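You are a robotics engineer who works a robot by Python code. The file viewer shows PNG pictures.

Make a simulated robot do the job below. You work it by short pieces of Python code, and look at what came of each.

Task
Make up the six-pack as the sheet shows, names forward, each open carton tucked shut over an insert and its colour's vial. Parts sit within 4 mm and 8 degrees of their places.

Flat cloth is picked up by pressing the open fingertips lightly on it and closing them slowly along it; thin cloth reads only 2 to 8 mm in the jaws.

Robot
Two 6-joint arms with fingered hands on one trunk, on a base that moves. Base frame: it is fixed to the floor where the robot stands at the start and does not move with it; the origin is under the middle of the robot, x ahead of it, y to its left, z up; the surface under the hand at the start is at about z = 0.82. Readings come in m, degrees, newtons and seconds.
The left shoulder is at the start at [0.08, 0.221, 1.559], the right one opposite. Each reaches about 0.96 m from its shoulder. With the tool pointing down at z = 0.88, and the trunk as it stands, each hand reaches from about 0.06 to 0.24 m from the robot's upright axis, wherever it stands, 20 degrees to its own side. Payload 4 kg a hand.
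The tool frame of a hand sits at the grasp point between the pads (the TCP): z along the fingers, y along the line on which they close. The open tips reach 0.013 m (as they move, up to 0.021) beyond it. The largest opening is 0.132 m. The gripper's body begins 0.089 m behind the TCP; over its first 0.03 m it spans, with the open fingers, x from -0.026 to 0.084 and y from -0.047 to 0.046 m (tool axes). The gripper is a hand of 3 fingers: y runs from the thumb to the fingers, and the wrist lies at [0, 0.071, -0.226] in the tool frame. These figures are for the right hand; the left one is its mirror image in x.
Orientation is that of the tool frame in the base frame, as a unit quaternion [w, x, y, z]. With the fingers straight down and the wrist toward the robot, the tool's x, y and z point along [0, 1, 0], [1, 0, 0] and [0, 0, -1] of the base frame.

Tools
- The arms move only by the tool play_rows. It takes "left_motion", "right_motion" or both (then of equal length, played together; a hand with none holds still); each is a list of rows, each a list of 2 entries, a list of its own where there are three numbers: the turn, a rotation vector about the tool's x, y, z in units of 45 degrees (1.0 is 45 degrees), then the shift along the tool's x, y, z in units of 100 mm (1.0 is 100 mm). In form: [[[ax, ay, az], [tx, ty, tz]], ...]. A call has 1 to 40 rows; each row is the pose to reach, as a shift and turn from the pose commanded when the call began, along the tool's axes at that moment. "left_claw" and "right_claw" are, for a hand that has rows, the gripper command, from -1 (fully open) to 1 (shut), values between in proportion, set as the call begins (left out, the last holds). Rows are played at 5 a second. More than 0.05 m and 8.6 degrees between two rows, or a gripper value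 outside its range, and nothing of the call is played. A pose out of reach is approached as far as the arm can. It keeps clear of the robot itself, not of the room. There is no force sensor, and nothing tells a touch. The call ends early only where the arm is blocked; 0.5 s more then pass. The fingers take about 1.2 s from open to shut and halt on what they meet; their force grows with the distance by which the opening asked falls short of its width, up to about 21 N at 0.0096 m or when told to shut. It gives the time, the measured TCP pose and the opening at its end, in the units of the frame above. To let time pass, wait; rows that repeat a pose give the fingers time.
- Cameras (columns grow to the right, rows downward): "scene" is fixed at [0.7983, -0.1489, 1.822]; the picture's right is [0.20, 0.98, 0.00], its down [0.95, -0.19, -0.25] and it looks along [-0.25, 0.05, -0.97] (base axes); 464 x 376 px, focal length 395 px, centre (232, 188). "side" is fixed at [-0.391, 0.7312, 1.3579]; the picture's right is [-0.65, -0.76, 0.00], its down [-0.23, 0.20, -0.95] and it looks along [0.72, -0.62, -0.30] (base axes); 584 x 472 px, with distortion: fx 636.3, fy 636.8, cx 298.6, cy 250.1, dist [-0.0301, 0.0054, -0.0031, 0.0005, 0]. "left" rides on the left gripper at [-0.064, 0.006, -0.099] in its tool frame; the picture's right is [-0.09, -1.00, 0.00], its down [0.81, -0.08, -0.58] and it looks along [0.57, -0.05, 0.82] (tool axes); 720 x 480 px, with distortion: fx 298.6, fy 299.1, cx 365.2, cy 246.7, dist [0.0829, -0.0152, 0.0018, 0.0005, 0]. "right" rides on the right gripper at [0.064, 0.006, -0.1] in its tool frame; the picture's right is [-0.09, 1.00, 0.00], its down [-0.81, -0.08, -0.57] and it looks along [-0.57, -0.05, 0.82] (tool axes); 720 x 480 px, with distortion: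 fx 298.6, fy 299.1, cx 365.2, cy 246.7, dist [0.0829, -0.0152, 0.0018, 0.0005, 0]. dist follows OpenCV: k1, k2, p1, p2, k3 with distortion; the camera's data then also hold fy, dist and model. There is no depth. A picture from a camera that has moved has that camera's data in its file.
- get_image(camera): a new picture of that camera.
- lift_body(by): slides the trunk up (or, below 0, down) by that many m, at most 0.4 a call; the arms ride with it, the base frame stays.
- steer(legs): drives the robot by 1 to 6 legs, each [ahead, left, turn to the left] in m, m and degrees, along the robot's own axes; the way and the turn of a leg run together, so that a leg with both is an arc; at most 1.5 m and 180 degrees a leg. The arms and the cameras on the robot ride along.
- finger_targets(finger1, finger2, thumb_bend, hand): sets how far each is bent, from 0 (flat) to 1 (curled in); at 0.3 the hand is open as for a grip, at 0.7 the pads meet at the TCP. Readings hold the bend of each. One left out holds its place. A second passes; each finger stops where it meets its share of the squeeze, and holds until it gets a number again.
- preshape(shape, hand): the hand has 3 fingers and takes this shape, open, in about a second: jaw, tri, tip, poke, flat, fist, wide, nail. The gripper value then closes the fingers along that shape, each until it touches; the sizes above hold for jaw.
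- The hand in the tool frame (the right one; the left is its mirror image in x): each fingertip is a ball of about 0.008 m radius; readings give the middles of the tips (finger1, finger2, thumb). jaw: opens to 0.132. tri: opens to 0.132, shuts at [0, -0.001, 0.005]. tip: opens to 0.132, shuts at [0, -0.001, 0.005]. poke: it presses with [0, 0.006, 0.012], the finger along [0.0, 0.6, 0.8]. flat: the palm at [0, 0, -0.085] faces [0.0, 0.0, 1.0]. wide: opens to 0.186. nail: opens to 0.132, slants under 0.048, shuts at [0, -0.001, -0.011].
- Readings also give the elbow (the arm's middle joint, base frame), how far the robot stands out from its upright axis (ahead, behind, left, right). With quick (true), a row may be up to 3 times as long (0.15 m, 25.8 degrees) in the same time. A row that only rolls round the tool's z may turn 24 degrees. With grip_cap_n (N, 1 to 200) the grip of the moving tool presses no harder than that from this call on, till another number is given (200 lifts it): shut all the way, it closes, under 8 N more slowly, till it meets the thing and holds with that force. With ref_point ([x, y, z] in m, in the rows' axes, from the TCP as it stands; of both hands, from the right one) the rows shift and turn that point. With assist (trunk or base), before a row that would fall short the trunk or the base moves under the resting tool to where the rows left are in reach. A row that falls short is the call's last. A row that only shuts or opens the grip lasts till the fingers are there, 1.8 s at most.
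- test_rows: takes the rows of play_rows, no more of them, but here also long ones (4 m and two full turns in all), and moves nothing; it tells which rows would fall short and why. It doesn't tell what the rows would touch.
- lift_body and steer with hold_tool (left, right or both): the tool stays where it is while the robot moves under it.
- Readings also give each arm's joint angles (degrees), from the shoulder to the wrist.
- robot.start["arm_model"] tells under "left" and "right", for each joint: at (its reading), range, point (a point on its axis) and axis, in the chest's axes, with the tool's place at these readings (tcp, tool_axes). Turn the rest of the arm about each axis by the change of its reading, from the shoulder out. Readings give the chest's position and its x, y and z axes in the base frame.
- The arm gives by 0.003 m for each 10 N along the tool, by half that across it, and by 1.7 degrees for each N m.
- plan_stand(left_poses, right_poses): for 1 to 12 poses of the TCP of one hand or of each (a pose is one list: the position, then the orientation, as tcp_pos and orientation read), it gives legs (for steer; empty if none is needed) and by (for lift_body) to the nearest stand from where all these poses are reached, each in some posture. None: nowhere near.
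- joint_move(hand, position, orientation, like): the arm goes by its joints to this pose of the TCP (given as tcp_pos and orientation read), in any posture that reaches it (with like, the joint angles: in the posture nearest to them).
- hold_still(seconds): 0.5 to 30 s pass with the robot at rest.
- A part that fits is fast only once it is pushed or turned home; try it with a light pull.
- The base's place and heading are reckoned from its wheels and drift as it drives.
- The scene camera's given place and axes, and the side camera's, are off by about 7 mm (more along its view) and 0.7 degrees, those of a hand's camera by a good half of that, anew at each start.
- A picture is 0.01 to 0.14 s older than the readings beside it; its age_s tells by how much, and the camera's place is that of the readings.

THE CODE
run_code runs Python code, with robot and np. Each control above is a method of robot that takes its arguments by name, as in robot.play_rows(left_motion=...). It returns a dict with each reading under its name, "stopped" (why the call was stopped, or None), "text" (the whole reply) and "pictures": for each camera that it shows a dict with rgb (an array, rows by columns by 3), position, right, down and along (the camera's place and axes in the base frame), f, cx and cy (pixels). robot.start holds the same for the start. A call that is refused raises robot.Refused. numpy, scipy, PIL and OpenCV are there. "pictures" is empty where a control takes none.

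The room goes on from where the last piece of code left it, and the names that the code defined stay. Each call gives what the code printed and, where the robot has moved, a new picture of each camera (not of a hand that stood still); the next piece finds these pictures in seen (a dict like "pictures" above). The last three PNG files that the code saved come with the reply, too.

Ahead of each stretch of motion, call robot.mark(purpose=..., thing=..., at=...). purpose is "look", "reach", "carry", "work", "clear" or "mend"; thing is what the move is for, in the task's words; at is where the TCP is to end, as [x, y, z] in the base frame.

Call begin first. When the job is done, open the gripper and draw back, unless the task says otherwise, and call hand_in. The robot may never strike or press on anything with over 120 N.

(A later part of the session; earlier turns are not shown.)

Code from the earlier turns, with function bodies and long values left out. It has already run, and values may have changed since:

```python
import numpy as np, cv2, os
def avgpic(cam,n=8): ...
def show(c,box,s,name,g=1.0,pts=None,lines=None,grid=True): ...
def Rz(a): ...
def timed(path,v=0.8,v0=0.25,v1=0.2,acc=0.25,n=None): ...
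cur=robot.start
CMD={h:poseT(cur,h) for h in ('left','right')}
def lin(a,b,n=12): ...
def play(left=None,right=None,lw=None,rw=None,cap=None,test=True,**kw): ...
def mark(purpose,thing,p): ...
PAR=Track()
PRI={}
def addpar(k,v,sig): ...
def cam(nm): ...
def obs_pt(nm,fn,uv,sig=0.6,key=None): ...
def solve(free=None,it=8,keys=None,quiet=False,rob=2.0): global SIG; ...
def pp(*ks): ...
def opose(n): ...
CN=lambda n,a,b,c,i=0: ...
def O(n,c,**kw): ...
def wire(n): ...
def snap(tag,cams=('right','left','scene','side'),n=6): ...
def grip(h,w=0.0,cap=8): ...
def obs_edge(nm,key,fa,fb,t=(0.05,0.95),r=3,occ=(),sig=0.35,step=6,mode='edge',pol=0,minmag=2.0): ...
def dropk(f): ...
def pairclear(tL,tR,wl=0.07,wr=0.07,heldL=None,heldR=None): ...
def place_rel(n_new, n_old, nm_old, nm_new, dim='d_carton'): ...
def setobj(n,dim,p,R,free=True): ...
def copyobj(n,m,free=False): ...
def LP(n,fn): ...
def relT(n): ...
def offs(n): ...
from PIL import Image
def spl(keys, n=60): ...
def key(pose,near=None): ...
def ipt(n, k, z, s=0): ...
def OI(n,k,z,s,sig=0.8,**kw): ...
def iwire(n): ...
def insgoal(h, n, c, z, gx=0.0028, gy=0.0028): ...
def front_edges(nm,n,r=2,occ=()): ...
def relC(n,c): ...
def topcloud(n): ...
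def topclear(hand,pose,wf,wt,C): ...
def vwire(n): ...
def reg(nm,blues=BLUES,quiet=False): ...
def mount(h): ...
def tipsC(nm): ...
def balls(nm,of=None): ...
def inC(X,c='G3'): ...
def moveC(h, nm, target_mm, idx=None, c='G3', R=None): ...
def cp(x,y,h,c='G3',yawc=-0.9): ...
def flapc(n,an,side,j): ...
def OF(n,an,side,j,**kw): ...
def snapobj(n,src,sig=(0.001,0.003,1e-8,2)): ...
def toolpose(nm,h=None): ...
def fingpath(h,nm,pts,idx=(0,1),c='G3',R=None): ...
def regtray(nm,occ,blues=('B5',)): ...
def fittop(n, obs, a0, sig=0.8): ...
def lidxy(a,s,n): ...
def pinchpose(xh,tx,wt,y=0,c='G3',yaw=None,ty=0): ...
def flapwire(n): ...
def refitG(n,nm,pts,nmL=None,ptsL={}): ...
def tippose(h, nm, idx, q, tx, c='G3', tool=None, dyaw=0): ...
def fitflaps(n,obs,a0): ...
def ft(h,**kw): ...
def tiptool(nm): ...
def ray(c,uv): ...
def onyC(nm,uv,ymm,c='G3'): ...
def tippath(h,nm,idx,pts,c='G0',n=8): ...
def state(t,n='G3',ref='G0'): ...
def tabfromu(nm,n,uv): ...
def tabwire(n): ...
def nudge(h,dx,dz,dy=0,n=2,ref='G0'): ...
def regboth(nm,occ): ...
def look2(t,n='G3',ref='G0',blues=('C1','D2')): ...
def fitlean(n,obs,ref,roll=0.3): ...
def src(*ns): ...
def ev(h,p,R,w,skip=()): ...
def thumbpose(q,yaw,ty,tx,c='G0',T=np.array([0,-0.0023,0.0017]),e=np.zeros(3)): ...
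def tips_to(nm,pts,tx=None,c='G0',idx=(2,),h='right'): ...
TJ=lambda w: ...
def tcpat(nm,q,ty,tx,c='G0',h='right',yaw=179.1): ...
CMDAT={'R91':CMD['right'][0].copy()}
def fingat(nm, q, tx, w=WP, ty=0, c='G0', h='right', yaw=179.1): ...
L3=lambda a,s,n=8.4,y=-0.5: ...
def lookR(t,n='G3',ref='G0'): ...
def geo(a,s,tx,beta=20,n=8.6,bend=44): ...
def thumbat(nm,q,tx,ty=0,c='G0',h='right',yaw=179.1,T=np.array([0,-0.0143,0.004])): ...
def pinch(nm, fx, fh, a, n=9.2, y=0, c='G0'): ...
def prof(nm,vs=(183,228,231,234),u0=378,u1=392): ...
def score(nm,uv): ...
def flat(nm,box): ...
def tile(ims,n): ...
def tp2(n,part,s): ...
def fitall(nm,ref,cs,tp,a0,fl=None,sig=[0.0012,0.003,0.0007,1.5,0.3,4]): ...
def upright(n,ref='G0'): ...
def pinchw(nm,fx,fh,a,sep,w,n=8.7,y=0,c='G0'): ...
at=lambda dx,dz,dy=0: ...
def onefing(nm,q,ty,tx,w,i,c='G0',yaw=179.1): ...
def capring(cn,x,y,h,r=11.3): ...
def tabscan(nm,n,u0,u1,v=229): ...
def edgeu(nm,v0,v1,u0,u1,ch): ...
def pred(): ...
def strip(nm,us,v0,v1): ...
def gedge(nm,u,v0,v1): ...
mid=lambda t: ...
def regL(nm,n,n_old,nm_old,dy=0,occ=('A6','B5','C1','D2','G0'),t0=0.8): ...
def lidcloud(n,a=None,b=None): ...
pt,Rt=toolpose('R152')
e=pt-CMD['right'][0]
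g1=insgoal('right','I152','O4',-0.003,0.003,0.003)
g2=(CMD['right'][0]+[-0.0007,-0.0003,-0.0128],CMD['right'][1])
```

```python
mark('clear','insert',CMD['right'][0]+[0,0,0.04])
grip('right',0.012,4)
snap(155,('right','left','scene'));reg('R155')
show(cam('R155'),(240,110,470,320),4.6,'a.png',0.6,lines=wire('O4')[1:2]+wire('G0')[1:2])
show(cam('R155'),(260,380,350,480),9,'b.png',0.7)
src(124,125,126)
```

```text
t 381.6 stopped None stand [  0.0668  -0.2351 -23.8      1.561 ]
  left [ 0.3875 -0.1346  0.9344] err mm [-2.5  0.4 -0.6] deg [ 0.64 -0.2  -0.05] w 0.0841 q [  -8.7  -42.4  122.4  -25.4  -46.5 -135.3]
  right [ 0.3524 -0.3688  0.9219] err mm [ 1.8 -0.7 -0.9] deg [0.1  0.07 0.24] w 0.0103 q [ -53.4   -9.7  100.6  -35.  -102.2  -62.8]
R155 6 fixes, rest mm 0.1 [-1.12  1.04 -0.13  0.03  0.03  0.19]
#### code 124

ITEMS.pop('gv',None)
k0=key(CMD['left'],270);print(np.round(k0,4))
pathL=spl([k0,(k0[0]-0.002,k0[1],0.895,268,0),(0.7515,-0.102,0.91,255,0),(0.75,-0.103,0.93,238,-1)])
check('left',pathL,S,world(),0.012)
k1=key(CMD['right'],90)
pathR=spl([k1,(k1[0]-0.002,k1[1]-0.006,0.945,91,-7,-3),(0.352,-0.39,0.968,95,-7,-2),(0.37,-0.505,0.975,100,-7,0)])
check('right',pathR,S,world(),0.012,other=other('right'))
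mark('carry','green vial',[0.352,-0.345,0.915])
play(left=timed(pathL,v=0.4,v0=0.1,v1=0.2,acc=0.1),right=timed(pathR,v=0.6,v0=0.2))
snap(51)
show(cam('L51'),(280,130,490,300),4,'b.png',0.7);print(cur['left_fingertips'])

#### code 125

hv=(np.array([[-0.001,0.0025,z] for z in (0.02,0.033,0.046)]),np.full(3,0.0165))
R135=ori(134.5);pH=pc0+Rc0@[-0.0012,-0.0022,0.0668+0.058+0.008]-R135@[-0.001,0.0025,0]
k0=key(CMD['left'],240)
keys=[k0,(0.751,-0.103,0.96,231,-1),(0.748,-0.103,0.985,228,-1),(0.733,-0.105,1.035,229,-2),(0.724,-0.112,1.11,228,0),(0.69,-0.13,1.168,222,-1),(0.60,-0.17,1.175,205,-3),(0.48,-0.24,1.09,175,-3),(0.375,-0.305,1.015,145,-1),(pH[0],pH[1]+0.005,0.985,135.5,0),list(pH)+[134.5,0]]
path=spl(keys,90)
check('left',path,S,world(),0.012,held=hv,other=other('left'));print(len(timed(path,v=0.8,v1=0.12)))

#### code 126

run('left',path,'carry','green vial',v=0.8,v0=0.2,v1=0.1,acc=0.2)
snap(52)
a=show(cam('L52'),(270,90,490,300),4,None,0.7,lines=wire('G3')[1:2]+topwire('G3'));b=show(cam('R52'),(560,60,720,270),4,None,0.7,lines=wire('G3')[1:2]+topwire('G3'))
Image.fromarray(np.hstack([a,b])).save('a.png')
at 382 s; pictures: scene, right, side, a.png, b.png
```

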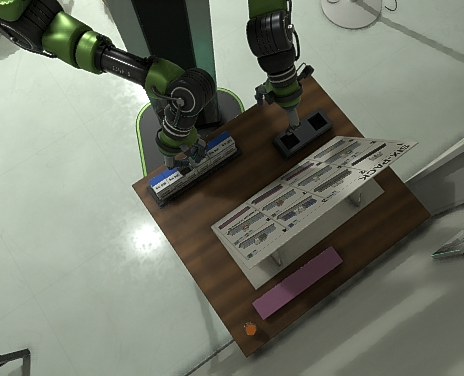

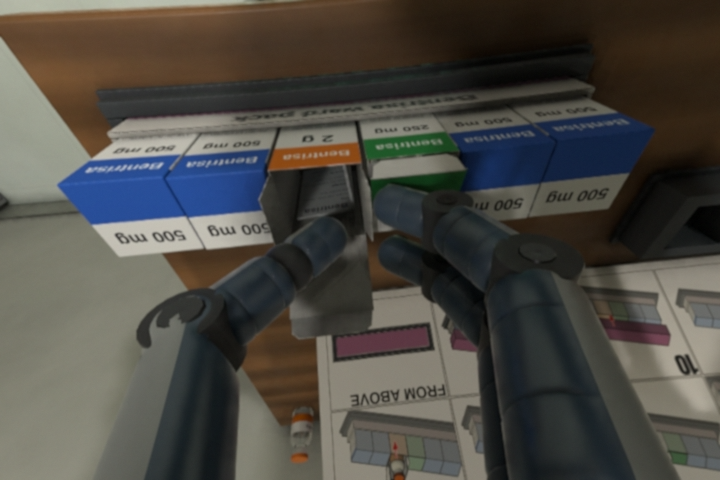

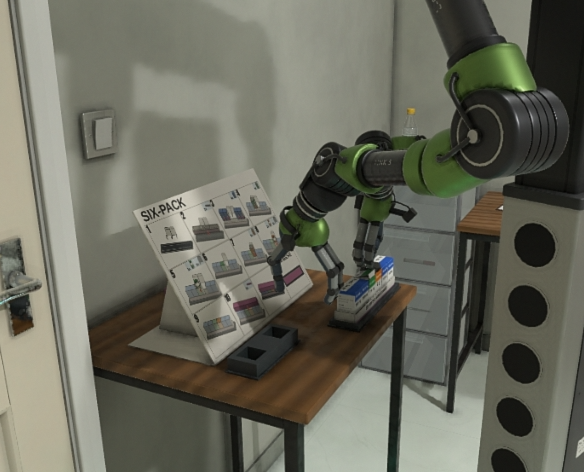

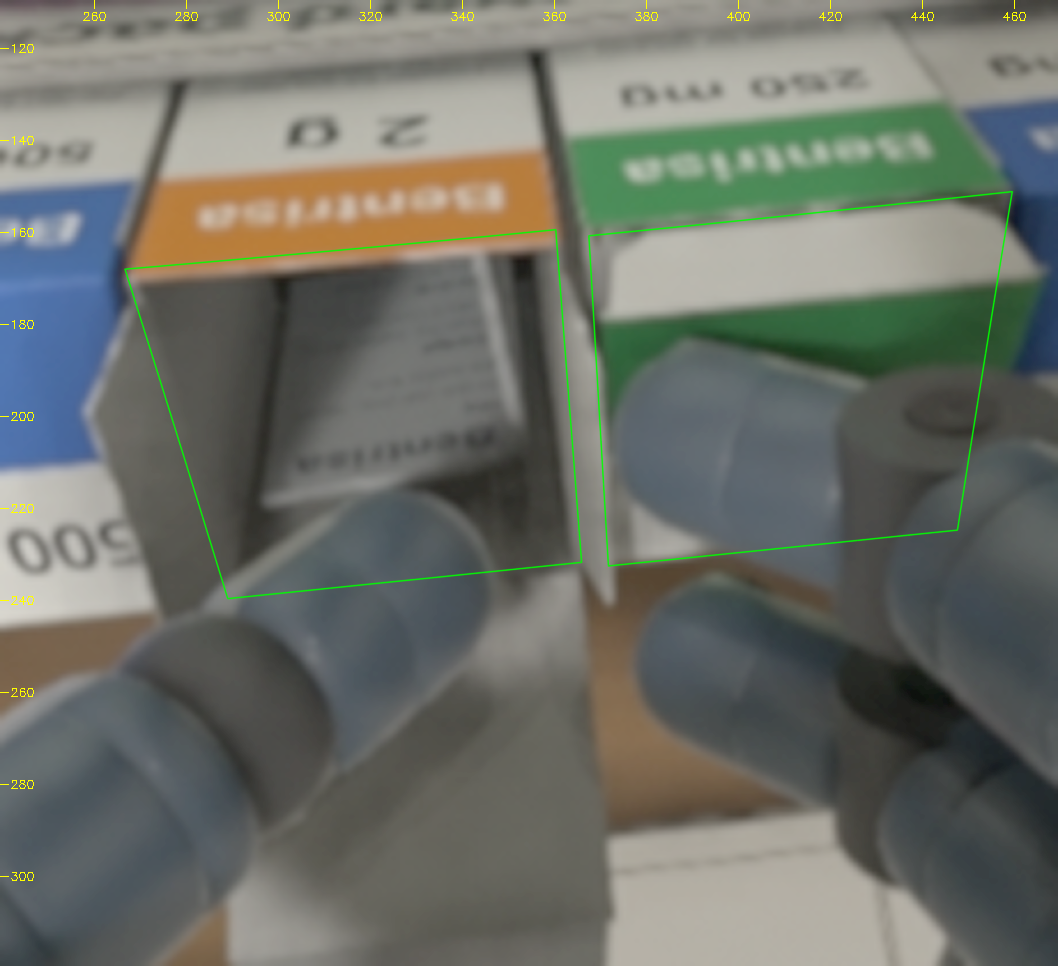

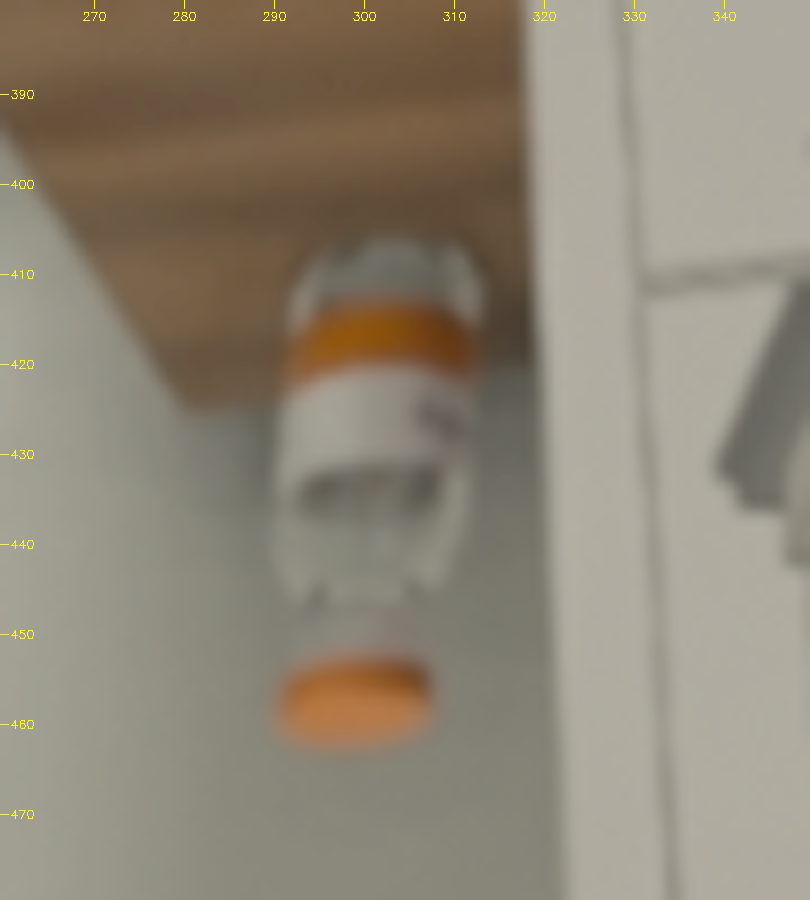

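```python
pk=avgpic('right',24);im=pk['rgb'].astype(float)
def enh(im,box,s,lo,hi):
    x0,y0,x1,y1=box;a=cv2.resize(im[y0:y1,x0:x1],None,fx=s,fy=s,interpolation=cv2.INTER_CUBIC);return np.clip((a-lo)/(hi-lo)*255,0,255).astype(np.uint8)
PRI['o_O4'][0][:]=PAR['o_O4'];PRI['o_O4'][1][:]=[0.001,0.001,1e-8,1,1e-8,1e-8]
for rr_ in (3,1.5):
    front_edges('R155','O4',rr_);solve(free=['o_O4'],keys=lambda k:k[0]=='R155' and k[1][0]=='O4')
print(offs('O4')*1000,PAR['o_O4'])
p_,R_=opose('O4');setobj('IO','d_ins',p_+R_@[0.0155,0.0145,0.0025],R_,False);PRI['o_IO'][1][:]=[0.003,0.003,0.001,4,0.3,0.3]
OI('IO','B',1,0,R155=(296.6,220));OI('IO','F',1,0,R155=(354.3,208.7))
obs_edge('R155',('IO','Ltop'),lambda:ipt('IO','F',1,0),lambda:ipt('IO','L',1,0),r=3,t=(0.1,0.8),step=4)
solve(free=['o_IO']);relC('IO','O4');print('green insert was');relC('IG','G3')
show(cam('R155'),(260,140,380,250),9,'a.png',0.5,lines=iwire('IO')[1:2]+wire('O4')[1:2])
Image.fromarray(enh(im,(260,140,380,250),9,20,130)).save('b.png')
```

```text
cost 8 blocks 3 bad []
cost 1 blocks 3 bad []
[ -0.1043 -20.259    3.0795] [ 0.3511 -0.385   0.0083 -1.3454  0.      0.    ]
cost 15 blocks 3 bad [(('R155', 'IO', 'F', 1, 0), array([0.4, 6.4]))]
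0 {'F': [16.2, 14.3, -64.4], 'L': [-13.9, 14.1, -64.4], 'B': [16.3, -16.0, -64.4]}
1 {'F': [16.2, 14.3, -12.9], 'L': [-13.9, 14.1, -12.9], 'B': [16.3, -15.9, -12.9]}
green insert was
0 {'F': [16.6, 16.4, -66.1], 'L': [-13.5, 17.7, -66.1], 'B': [15.3, -13.8, -66.1]}
1 {'F': [16.6, 16.4, -14.6], 'L': [-13.5, 17.7, -14.6], 'B': [15.3, -13.8, -14.6]}
at 382 s; pictures: a.png, b.png
```

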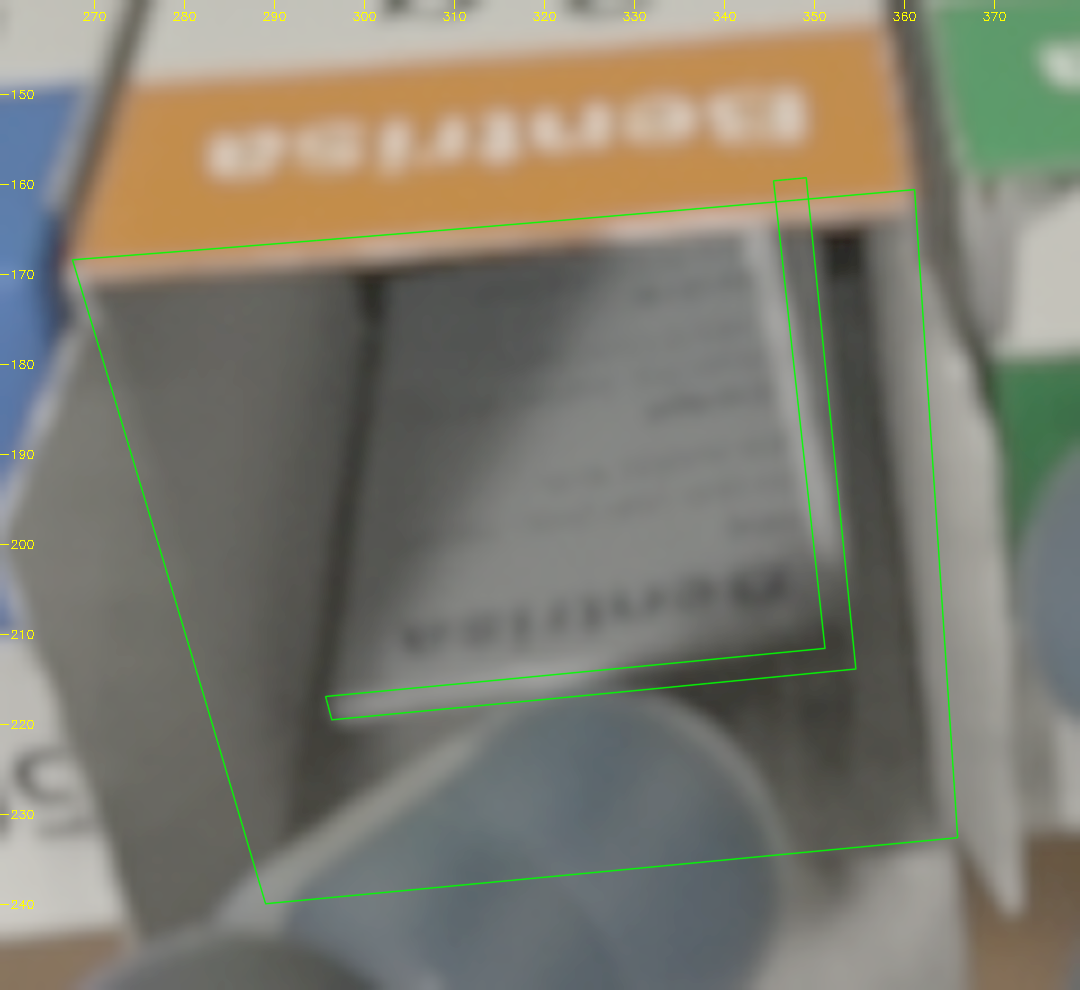

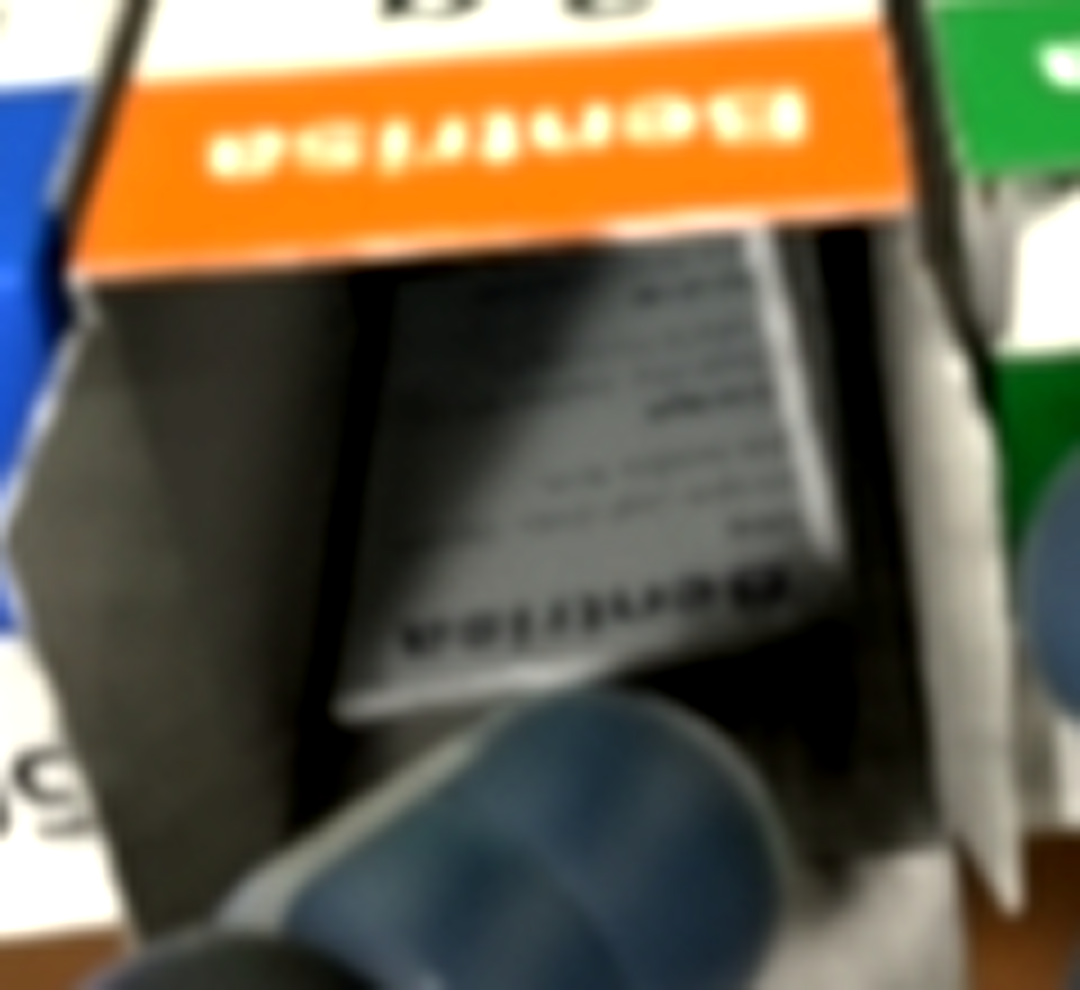

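```python
PRI['o_O4'][1][:]=[0.001,0.001,1e-8,1,1e-8,1e-8];dropk(lambda k:k[0]=='R155' and k[1][0]=='O4')
O('O4',(-1,-1,1),R155=(267,169.6));O('O4',(-1,1,1),R155=(360.8,162));O('O4',(1,1,1),R155=(365,233))
solve(free=['o_O4'],keys=lambda k:k[0]=='R155' and k[1]=='O4');print(offs('O4')*1000,PAR['o_O4'])
p_,R_=opose('O4');setobj('IO','d_ins',p_+R_@[0.013,0.0135,0.0015],R_@Rz(6),False);PRI['o_IO'][1][:]=[0.003,0.003,0.001,6,0.3,0.3]
dropk(lambda k:k[0]=='R155' and (k[1]=='IO' or k[1][0]=='IO'))
OI('IO','B',1,0,R155=(296.7,220));OI('IO','F',1,0,sig=1.2,R155=(353.8,208.5))
solve(free=['o_IO'])
for rr_ in (2,1.5):
    obs_edge('R155',('IO','Ltop'),lambda:ipt('IO','F',1,0),lambda:ipt('IO','L',1,0),r=rr_,t=(0.2,0.75),step=3)
    obs_edge('R155',('IO','Btip'),lambda:ipt('IO','B',1,1),lambda:ipt('IO','B',0,1),r=rr_,t=(0.1,0.7),step=3)
    solve(free=['o_IO'])
relC('IO','O4');print(PAR['o_IO'][3]-PAR['o_O4'][3])
show(cam('R155'),(260,140,380,250),9,'a.png',0.5,lines=iwire('IO')+wire('O4')[1:2])
a=show(cam('R50'),(250,140,380,250),8,'b.png',0.5,lines=iwire('IG')[1:2])
```

```text
cost 1 blocks 3 bad []
[  0.349  -20.5753   3.0804] [ 0.3516 -0.3853  0.0083 -1.3778  0.      0.    ]
cost 0 blocks 2 bad []
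cost 20 blocks 4 bad []
cost 17 blocks 4 bad []
0 {'F': [12.1, 14.6, -65.1], 'L': [-17.6, 9.8, -65.1], 'B': [17.0, -15.2, -65.1]}
1 {'F': [12.1, 14.6, -13.6], 'L': [-17.6, 9.7, -13.6], 'B': [17.0, -15.2, -13.6]}
9.330629861301123
at 382 s; pictures: a.png, b.png
```

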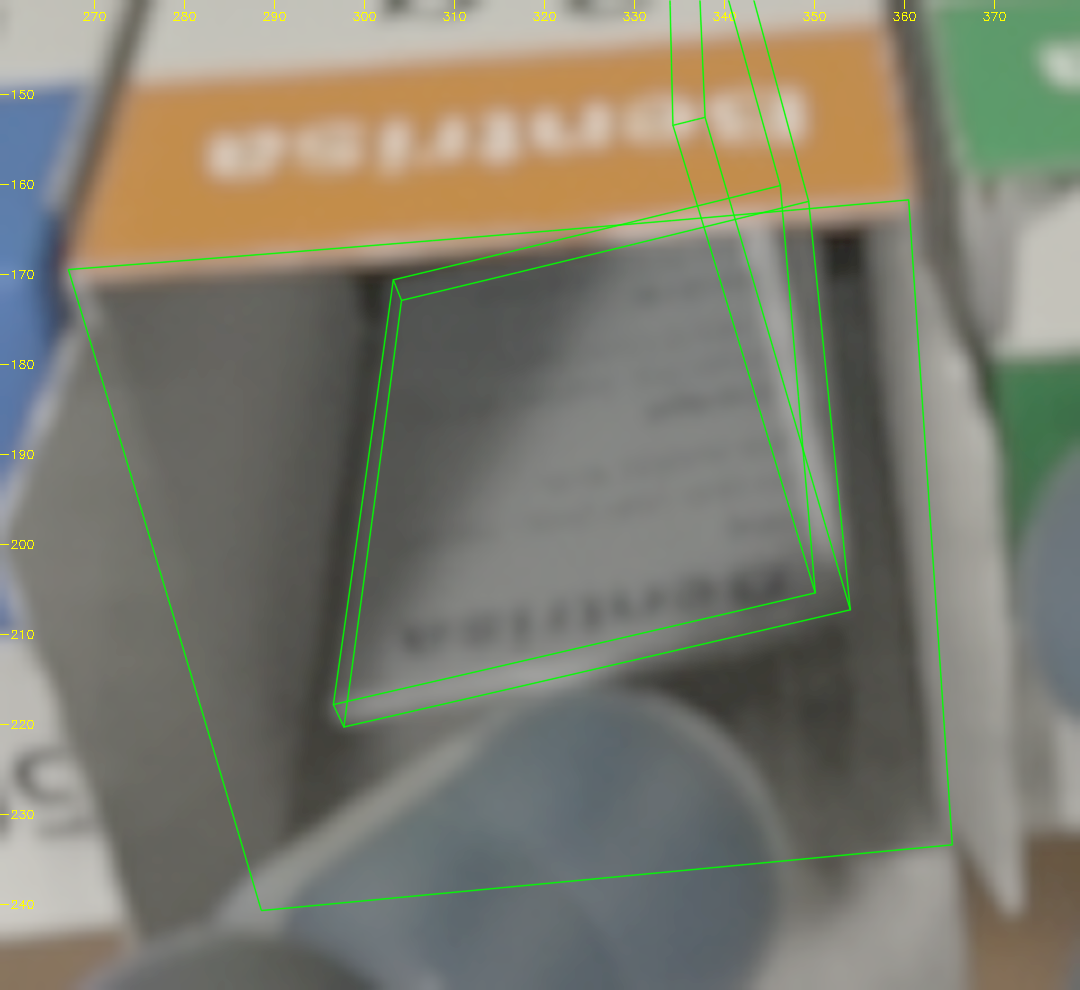

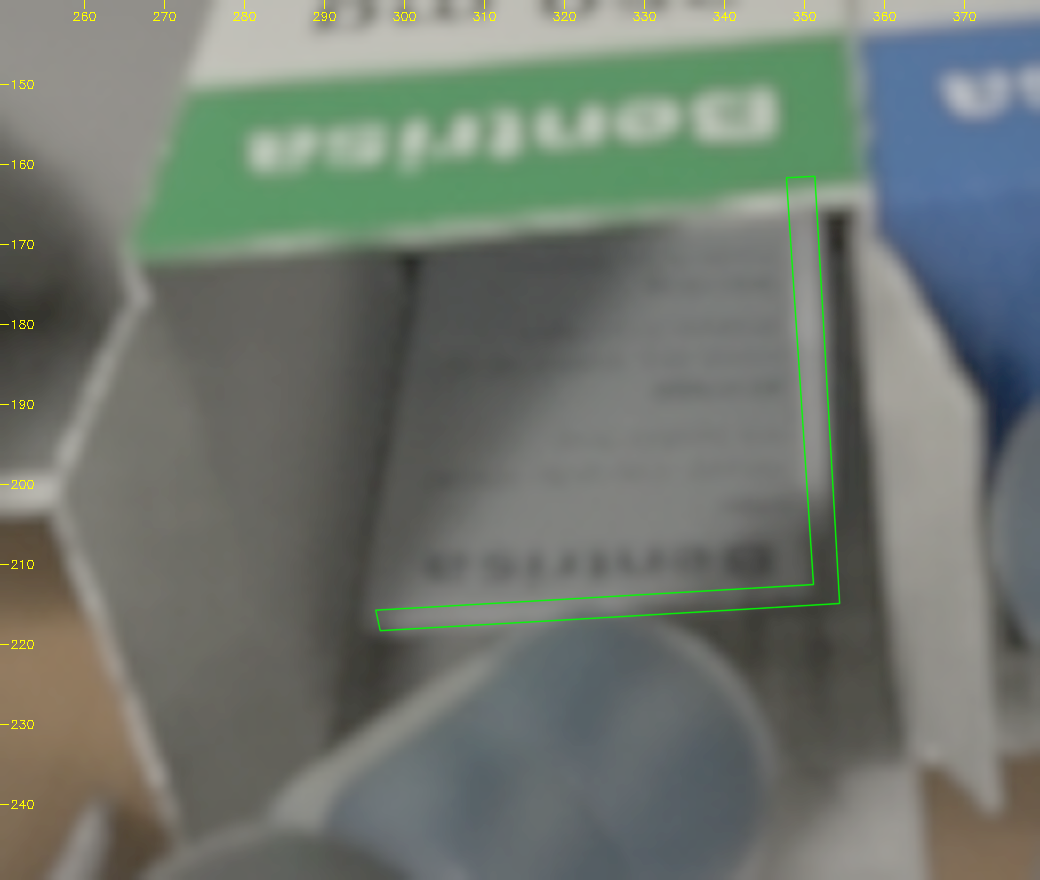

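```python
dropk(lambda k:k[0]=='R155' and (k[1]=='IO' or k[1][0]=='IO'))
p_,R_=opose('O4');setobj('IO','d_ins',p_+R_@[0.013,0.0145,0.0015],R_@Rz(6),False);PRI['o_IO'][1][:]=[0.003,0.003,0.001,6,0.3,0.3]
OI('IO','B',1,0,R155=(296.7,220));OI('IO','F',1,0,sig=1.2,R155=(353.8,208.5))
obs_pt('R155',lambda:ipt('IO','F',1,.5)*0.17+ipt('IO','L',1,.5)*0.83,(343.8,165.5),1.0,key=('R155','IO','m'))
solve(free=['o_IO']);relC('IO','O4');print(PAR['o_IO'][3]-PAR['o_O4'][3])
copyobj('O0','O4');CMDAT['R155']=CMD['right'][0].copy()
print('tips',inC(tipsC('R155'),'O0'))
WO=0.12;TT=np.array([0,-(WO/2+0.0092),0.004])
th=lambda q,tx=-21,ty=-7,nm='R155':thumbat(nm,q,tx,ty,c='O0',yaw=88.6,T=TT)
PAR['a_O4'][:]=[116.3,29,108,108];C=topcloud('O4');C['green']=lidcloud('G5',46,99)
e=toolpose('R155')[0]-CMD['right'][0]
for q in ((0,0,25),(0,0,0),(0,0,-15),(0,0,-26),(6.9,6.9,-22),(6.9,6.9,-26),(6.9,6.9,-30)):
    for tx in (-21,-25):
        g=th(q,tx);print(q,tx,topclear('right',(g[0]+e,g[1]),WO/2+0.0085,WO/2+0.0092,C),ev('right',*g,WO,skip=('O4_body','O4_flaps','O4_lid','G3_body','G3_lid','B5','T')))
print(pairclear([CMD['left']],[th((7,7,-26))],0.085,WO))
```

```text
cost 2 blocks 3 bad []
0 {'F': [13.7, 14.6, -65.1], 'L': [-16.3, 11.8, -65.1], 'B': [16.4, -15.5, -65.1]}
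1 {'F': [13.7, 14.6, -13.6], 'L': [-16.3, 11.8, -13.6], 'B': [16.4, -15.5, -13.6]}
5.282408500199461
tips [[-10.5  30.4  20.5]
 [ 13.3  31.2  23.3]
 [  2.3   1.4  20.7]]
(0, 0, 25) -21 {'lid': 20.1, 'tab': 28.0, 'fL': 18.3, 'fR': 18.3, 'rim': 23.2, 'green': 14.5} ({}, array([-51., -13., 109., -20., -98., -63.]))
(0, 0, 25) -25 {'lid': 20.1, 'tab': 28.0, 'fL': 18.3, 'fR': 18.3, 'rim': 23.2, 'green': 14.5} ({}, array([-47., -15., 111., -16., -96., -66.]))
(0, 0, 0) -21 {'lid': 10.9, 'tab': 28.9, 'fL': 11.0, 'fR': 10.8, 'rim': 10.4, 'green': 14.8} ({}, array([-51., -13., 105., -20., -95., -62.]))
(0, 0, 0) -25 {'lid': 10.9, 'tab': 28.8, 'fL': 11.0, 'fR': 10.5, 'rim': 10.2, 'green': 16.6} ({}, array([-47., -14., 106., -16., -92., -65.]))
(0, 0, -15) -21 {'lid': 12.4, 'tab': 28.2, 'fL': 12.4, 'fR': 7.8, 'rim': 8.1, 'green': 15.8} ({'C1': (0.024, 14)}, array([-51., -13., 102., -20., -92., -61.]))
(0, 0, -15) -25 {'lid': 12.4, 'tab': 28.1, 'fL': 13.3, 'fR': 6.0, 'rim': 6.5, 'green': 18.0} ({'C1': (0.032, 14)}, array([-47., -14., 104., -16., -90., -64.]))
(0, 0, -26) -21 {'lid': 11.6, 'tab': 28.7, 'fL': 11.6, 'fR': 5.4, 'rim': 4.9, 'green': 14.6} ({'jig': (0.029, 24), 'C1': (0.013, 14), 'D2': (0.029, 14)}, array([-51., -13., 100., -20., -91., -60.]))
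(0, 0, -26) -25 {'lid': 11.6, 'tab': 28.6, 'fL': 13.4, 'fR': 3.3, 'rim': 3.0, 'green': 18.5} ({'jig': (0.029, 24), 'C1': (0.021, 14), 'D2': (0.032, 14)}, array([-47., -14., 102., -16., -88., -64.]))
(6.9, 6.9, -22) -21 {'lid': 5.0, 'tab': 21.6, 'fL': 5.0, 'fR': 12.5, 'rim': 4.7, 'green': 9.0} ({'jig': (0.033, 24), 'C1': (0.017, 14)}, array([-51., -11.,  99., -20., -92., -60.]))
(6.9, 6.9, -22) -25 {'lid': 4.9, 'tab': 21.6, 'fL': 6.7, 'fR': 10.7, 'rim': 4.6, 'green': 11.3} ({'jig': (0.033, 24), 'C1': (0.025, 14)}, array([-48., -13., 101., -16., -89., -63.]))
(6.9, 6.9, -26) -21 {'lid': 4.7, 'tab': 21.8, 'fL': 4.7, 'fR': 12.2, 'rim': 4.3, 'green': 8.9} ({'jig': (0.029, 24), 'C1': (0.013, 14), 'D2': (0.035, 14)}, array([-51., -11.,  99., -20., -91., -60.]))
(6.9, 6.9, -26) -25 {'lid': 4.7, 'tab': 21.8, 'fL': 6.5, 'fR': 10.1, 'rim': 4.3, 'green': 12.0} ({'jig': (0.029, 24), 'C1': (0.021, 14)}, array([-48., -13., 100., -16., -88., -63.]))
(6.9, 6.9, -30) -21 {'lid': 5.2, 'tab': 22.2, 'fL': 5.1, 'fR': 11.9, 'rim': 4.7, 'green': 8.0} ({'jig': (0.025, 24), 'C1': (0.009, 14), 'D2': (0.033, 14)}, array([-51., -11.,  98., -20., -90., -60.]))
(6.9, 6.9, -30) -25 {'lid': 5.2, 'tab': 22.2, 'fL': 7.2, 'fR': 9.5, 'rim': 4.8, 'green': 11.9} ({'jig': (0.025, 24), 'C1': (0.017, 14), 'D2': (0.034, 14)}, array([-48., -13., 100., -16., -88., -63.]))
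[0.087]
at 382 s; pictures: none, as the robot has not moved
```

```python
g=(CMD['right'][0]+[-0.001,0,0.015],CMD['right'][1])
play(right=lin(CMD['right'],g,3)[1:])
k0=key(CMD['right'],90)
ks=[key(th(q,tx),90) for q,tx in (((1,1,34),-22),((1.5,1.5,8),-23),((2,2,-26),-23))]
a=spl([k0,ks[0]],20);b=spl(ks,30)
tp=timed(a,v=0.5,v0=0.3,v1=0.3,n=6)+timed(b,v=0.25,v0=0.2,v1=0.1)
mark('mend','insert',tp[-1][0])
play(right=tp,rw=WO)
snap(156,('right','left'));reg('R156');CMDAT['R156']=CMD['right'][0].copy()
print(inC(tipsC('R156'),'O0'),cur['right_fingertips'])
show(cam('R156'),(60,80,360,340),3.6,'a.png',0.6,lines=wire('O4')[1:2]+iwire('IO')[1:2]+balls('R156'))
```

```text
t 382.5 stopped None stand [  0.0668  -0.2351 -23.8      1.561 ]
  left [ 0.3875 -0.1346  0.9344] err mm [-2.5  0.4 -0.6] deg [ 0.64 -0.2  -0.05] w 0.0841 q [  -8.7  -42.4  122.4  -25.4  -46.5 -135.3]
  right [ 0.352  -0.3694  0.9365] err mm [ 2.4 -1.3 -1.3] deg [0.1  0.07 0.24] w 0.0104 q [ -53.5   -9.9  103.2  -35.3 -104.2  -64.1]
t 385.2 stopped None stand [  0.0668  -0.2351 -23.8      1.561 ]
  left [ 0.3875 -0.1346  0.9344] err mm [-2.5  0.4 -0.6] deg [ 0.64 -0.2  -0.05] w 0.0841 q [  -8.7  -42.4  122.4  -25.4  -46.5 -135.3]
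  right [ 0.3505 -0.3231  0.8997] err mm [ 1.7 -3.  -1.7] deg [-0.21  0.09  0.26] w 0.1195 q [-49.  -11.8  99.8 -18.3 -89.4 -62.5]
R156 4 fixes, rest mm 0.2 [-0.75 -0.07  0.35 -0.01  0.04  0.06]
[[-17.3 128.5  25. ]
 [  6.5 129.2  28. ]
 [  1.1   2.7 -26.7]] [[0.0116, 0.0677, 0.0051], [-0.0124, 0.0683, 0.0054], [0.0005, -0.0691, 0.0036]]
at 385 s; pictures: scene, right, side, a.png
```

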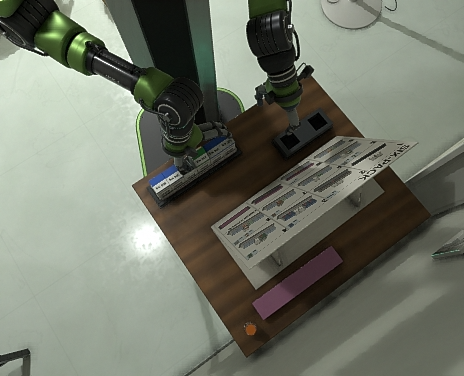

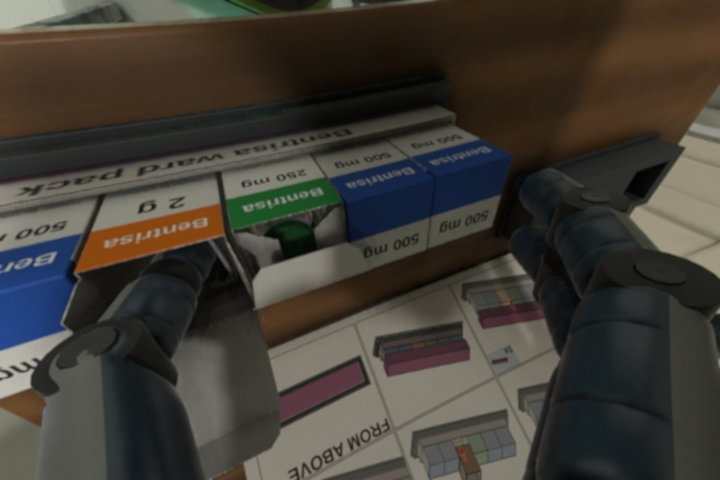

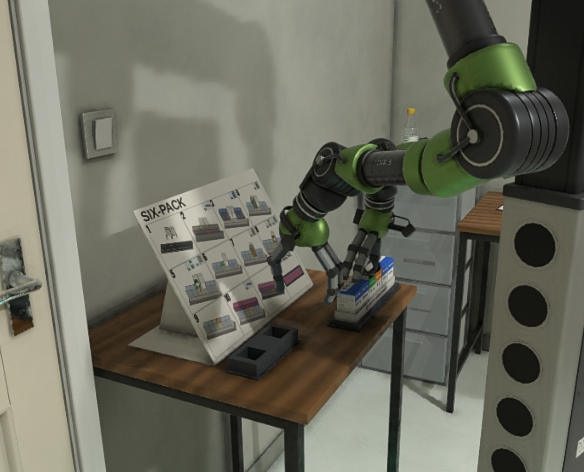

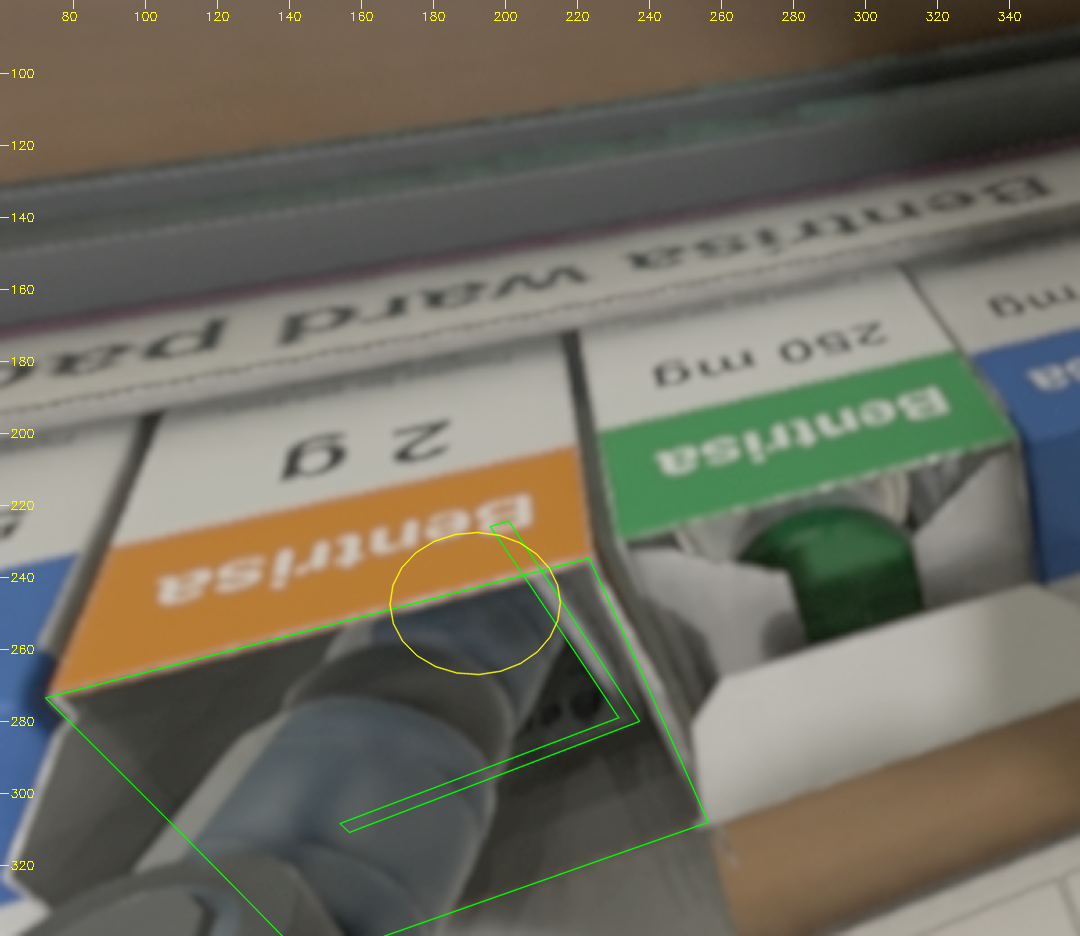

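```python
p_,R_=opose('O0');q=np.array(inC(tipsC('R156'),'O0')[2])
g=(CMD['right'][0]+R_@((np.array([8.2,9.0,q[2]])-q)/1000),CMD['right'][1])
play(right=lin(CMD['right'],g,5)[1:])
snap(157,('right','left'));reg('R157');CMDAT['R157']=CMD['right'][0].copy()
print(inC(tipsC('R157'),'O0'),cur['right_fingertips'])
show(cam('R157'),(40,150,320,370),4,'a.png',0.5,lines=wire('O4')[1:2]+iwire('IO')[1:2]+wire('G0')[1:2]+wire('T')[1:2])
```

```text
t 386.4 stopped None stand [  0.0668  -0.2351 -23.8      1.561 ]
  left [ 0.3875 -0.1346  0.9344] err mm [-2.5  0.4 -0.6] deg [ 0.64 -0.2  -0.05] w 0.0841 q [  -8.7  -42.4  122.4  -25.4  -46.5 -135.3]
  right [ 0.3575 -0.3154  0.9008] err mm [ 1.5 -1.4 -0.6] deg [-0.21  0.09  0.26] w 0.1196 q [-49.4 -10.5  98.6 -18.4 -89.8 -62.1]
R157 4 fixes, rest mm 0.2 [ 0.56 -0.83  0.2  -0.04 -0.01  0.05]
[[-10.3 134.3  25.3]
 [ 13.5 134.9  28.2]
 [  8.    8.4 -26.3]] [[0.0116, 0.0677, 0.0051], [-0.0124, 0.0683, 0.0054], [0.0005, -0.0691, 0.0036]]
at 387 s; pictures: scene, right, side, a.png
```

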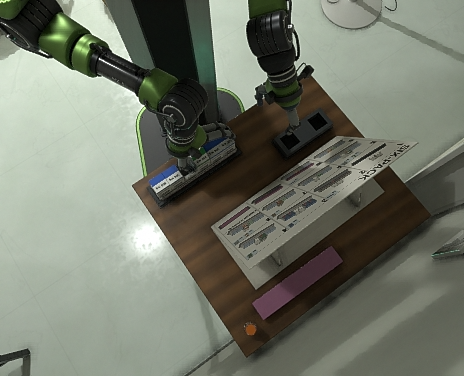

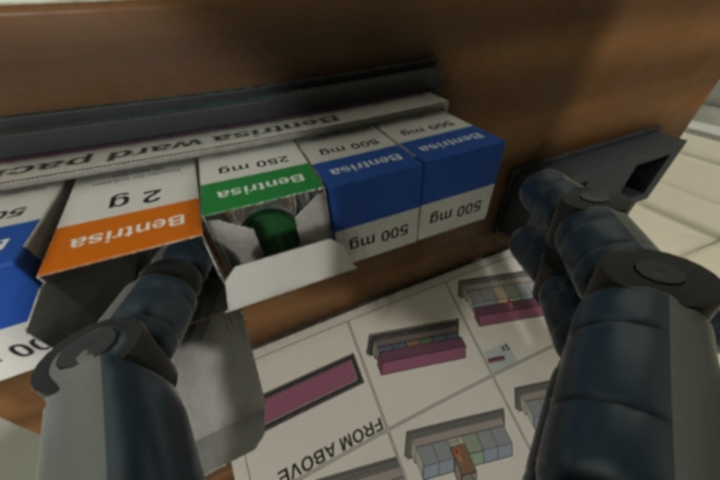

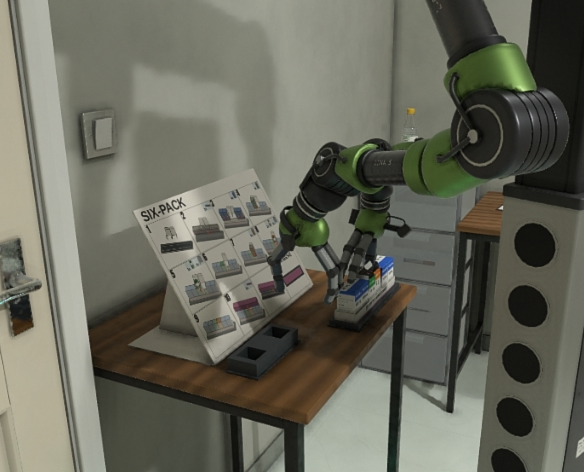

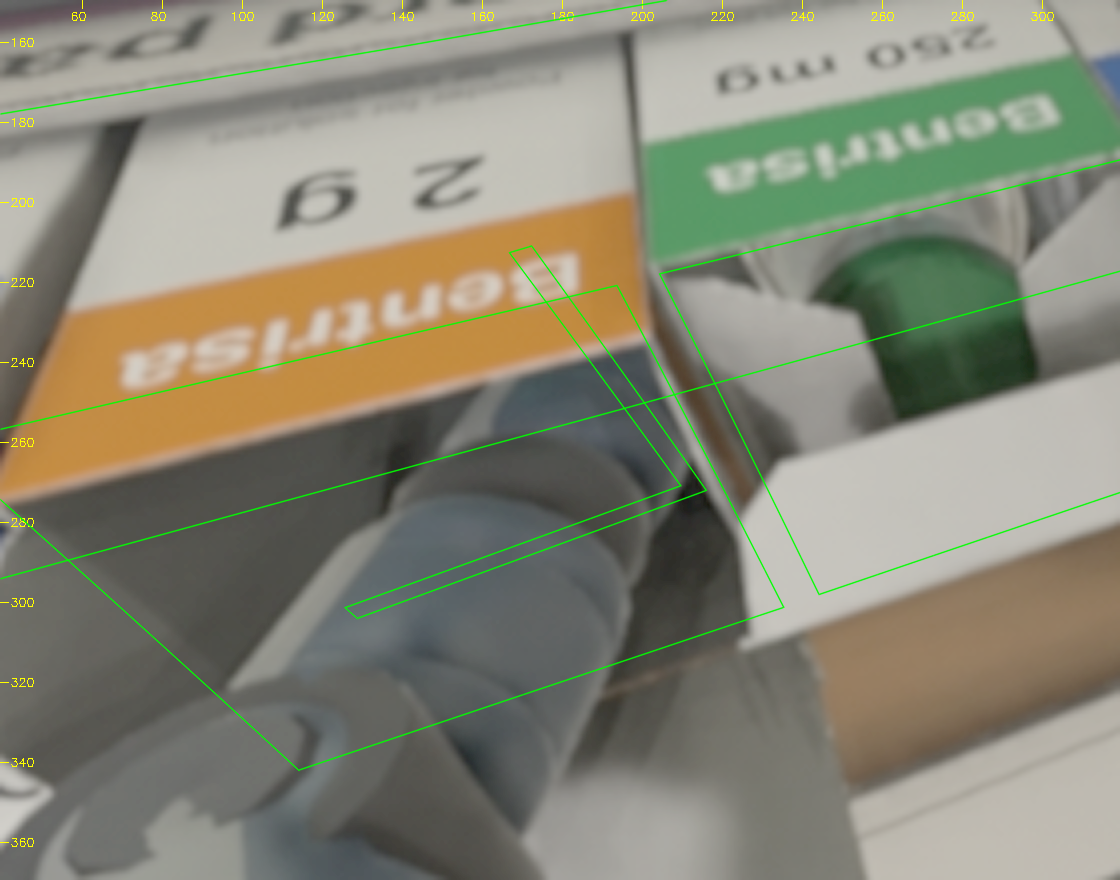

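```python
copyobj('O157','O0',True);PRI['o_O157'][1][:]=[0.002,0.003,0.001,2,3,6]
O('O157',(-1,1,1),R157=(202.3,232));O('O157',(-1,-1,1),R157=(37,274.5));O('O157',(1,1,1),R157=(239.5,309))
obs_pt('R157',LP('O157',lambda h:[-h[0],h[1],0.0527]),(198,197.5),3,key=('R157','O157','b'))
PAR['o_O157'][5]=4
solve(free=['o_O157'],keys=lambda k:k[0]=='R157' and k[1]=='O157')
for rr_ in (3,1.5):
    for b in (-1,1): obs_edge('R157',('O157','v',-1,b),CN('O157',-1,b,0),CN('O157',-1,b,1),r=rr_,t=(0.45,0.97),step=4)
    obs_edge('R157',('O157','front'),CN('O157',-1,-1,1),CN('O157',-1,1,1),r=rr_,t=(0.1,0.9))
    solve(free=['o_O157'],keys=lambda k:k[0]=='R157' and (k[1]=='O157' or k[1][0]=='O157') and k[2:]!=('b',))
pp('o_O157');relT('O157');print(inC(tipsC('R157'),'O157'))
show(cam('R157'),(20,130,300,350),4,'a.png',0.5,lines=wire('O157')+wire('B5')[1:2]+wire('T')[1:2]+balls('R157'))
```

```text
cost 5 blocks 4 bad [(('R157', 'O157', 'b'), array([0.5, 3.8]))]
cost 14 blocks 6 bad [(('R157', 'O157', (-1, 1, 1)), array([0.2, 4.3])), (('R157', 'O157', (-1, -1, 1)), array([-2.7,  2.4]))]
cost 14 blocks 6 bad [(('R157', 'O157', (-1, 1, 1)), array([0.3, 4.3])), (('R157', 'O157', (-1, -1, 1)), array([-2.5,  2.4]))]
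o_O157 [ 0.3515 -0.3856  0.0099 -2.2069 -0.7435  3.264 ] +- [0.0005 0.0005 0.0003 0.2908 0.3728 0.4806]
[[-19.1, -39.4, 5.9], [-18.2, -1.5, 5.4]]
[[18.8, -40.3, 3.8], [19.6, -2.4, 3.3]]
angles [-1.31 -0.79  3.19] inner half [ 19.6937 116.6061]
[[-17.4 133.3  24.6]
 [  6.2 134.2  29. ]
 [  5.7   8.3 -27.3]]
at 387 s; pictures: a.png
```

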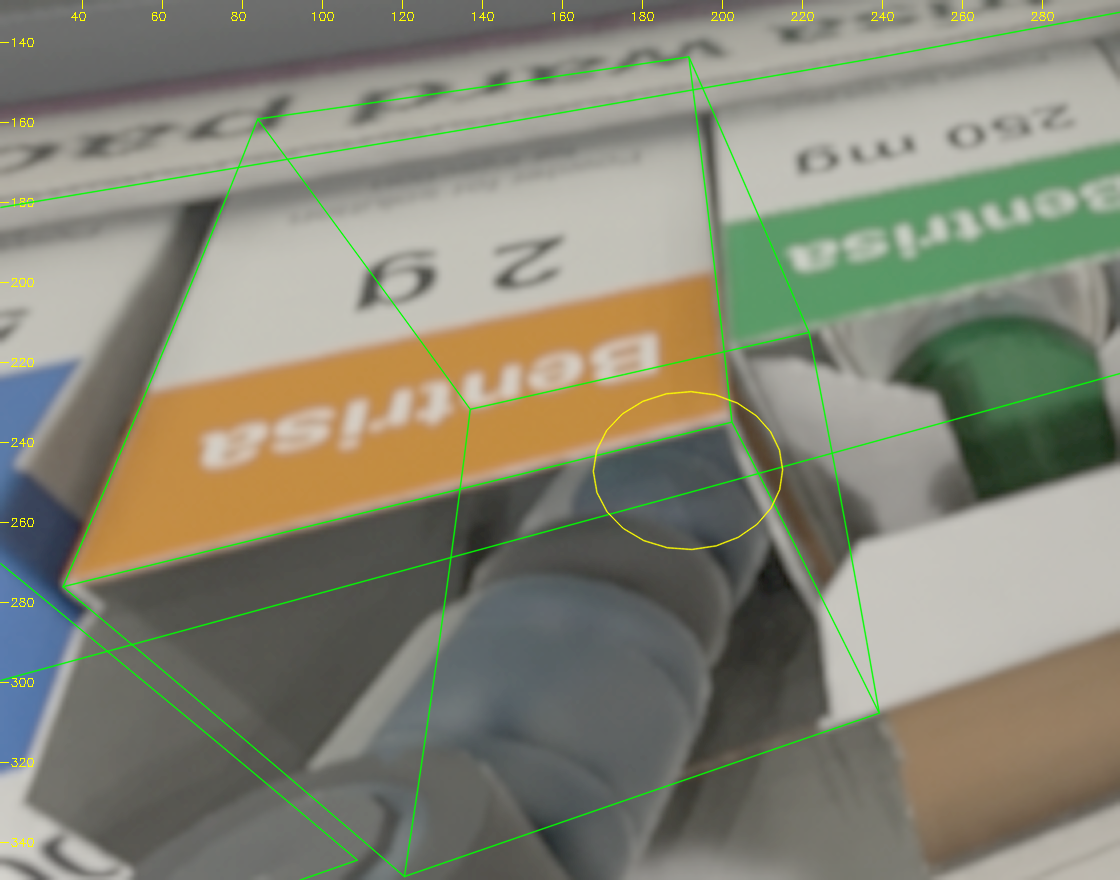

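```python
p_,R_=opose('O0');c0=CMD['right']
g1=(c0[0]+R_@[0.0015,0.0003,0],c0[1]);g2=(c0[0]+R_@[-0.0075,-0.008,0.0],c0[1])
play(right=[g1,g1,g1]+lin(g1,g2,6)[1:])
snap(158,('right','left'));reg('R158');CMDAT['R158']=CMD['right'][0].copy()
print(inC(tipsC('R158'),'O0'))
p_,R_=opose('O4');setobj('IOi','d_ins',p_+R_@[0.0164,0.0164,0.0015],R_,False)
show(cam('R158'),(60,170,300,350),5,'a.png',0.5,lines=wire('O4')[1:2]+iwire('IOi')[1:2]+wire('G0')[1:2])
Image.fromarray(enh(cam('R158')['rgb'].astype(float),(180,210,280,330),9,10,130)).save('b.png')
```

```text
t 388.6 stopped None stand [  0.0668  -0.2351 -23.8      1.561 ]
  left [ 0.3873 -0.1347  0.9345] err mm [-2.7  0.3 -0.5] deg [ 0.64 -0.2  -0.05] w 0.0841 q [  -8.7  -42.4  122.4  -25.4  -46.5 -135.3]
  right [ 0.3491 -0.3227  0.9016] err mm [ 0.8 -0.9  0.2] deg [-0.21  0.09  0.26] w 0.1196 q [-48.8 -12.1 100.1 -18.4 -89.4 -62.6]
R158 4 fixes, rest mm 0.2 [ 0.9   1.69  0.27  0.05 -0.02  0.04]
[[-18.4 127.1  25.6]
 [  5.4 127.6  28.7]
 [ -0.1   1.1 -25.9]]
at 389 s; pictures: scene, right, side, a.png, b.png
```

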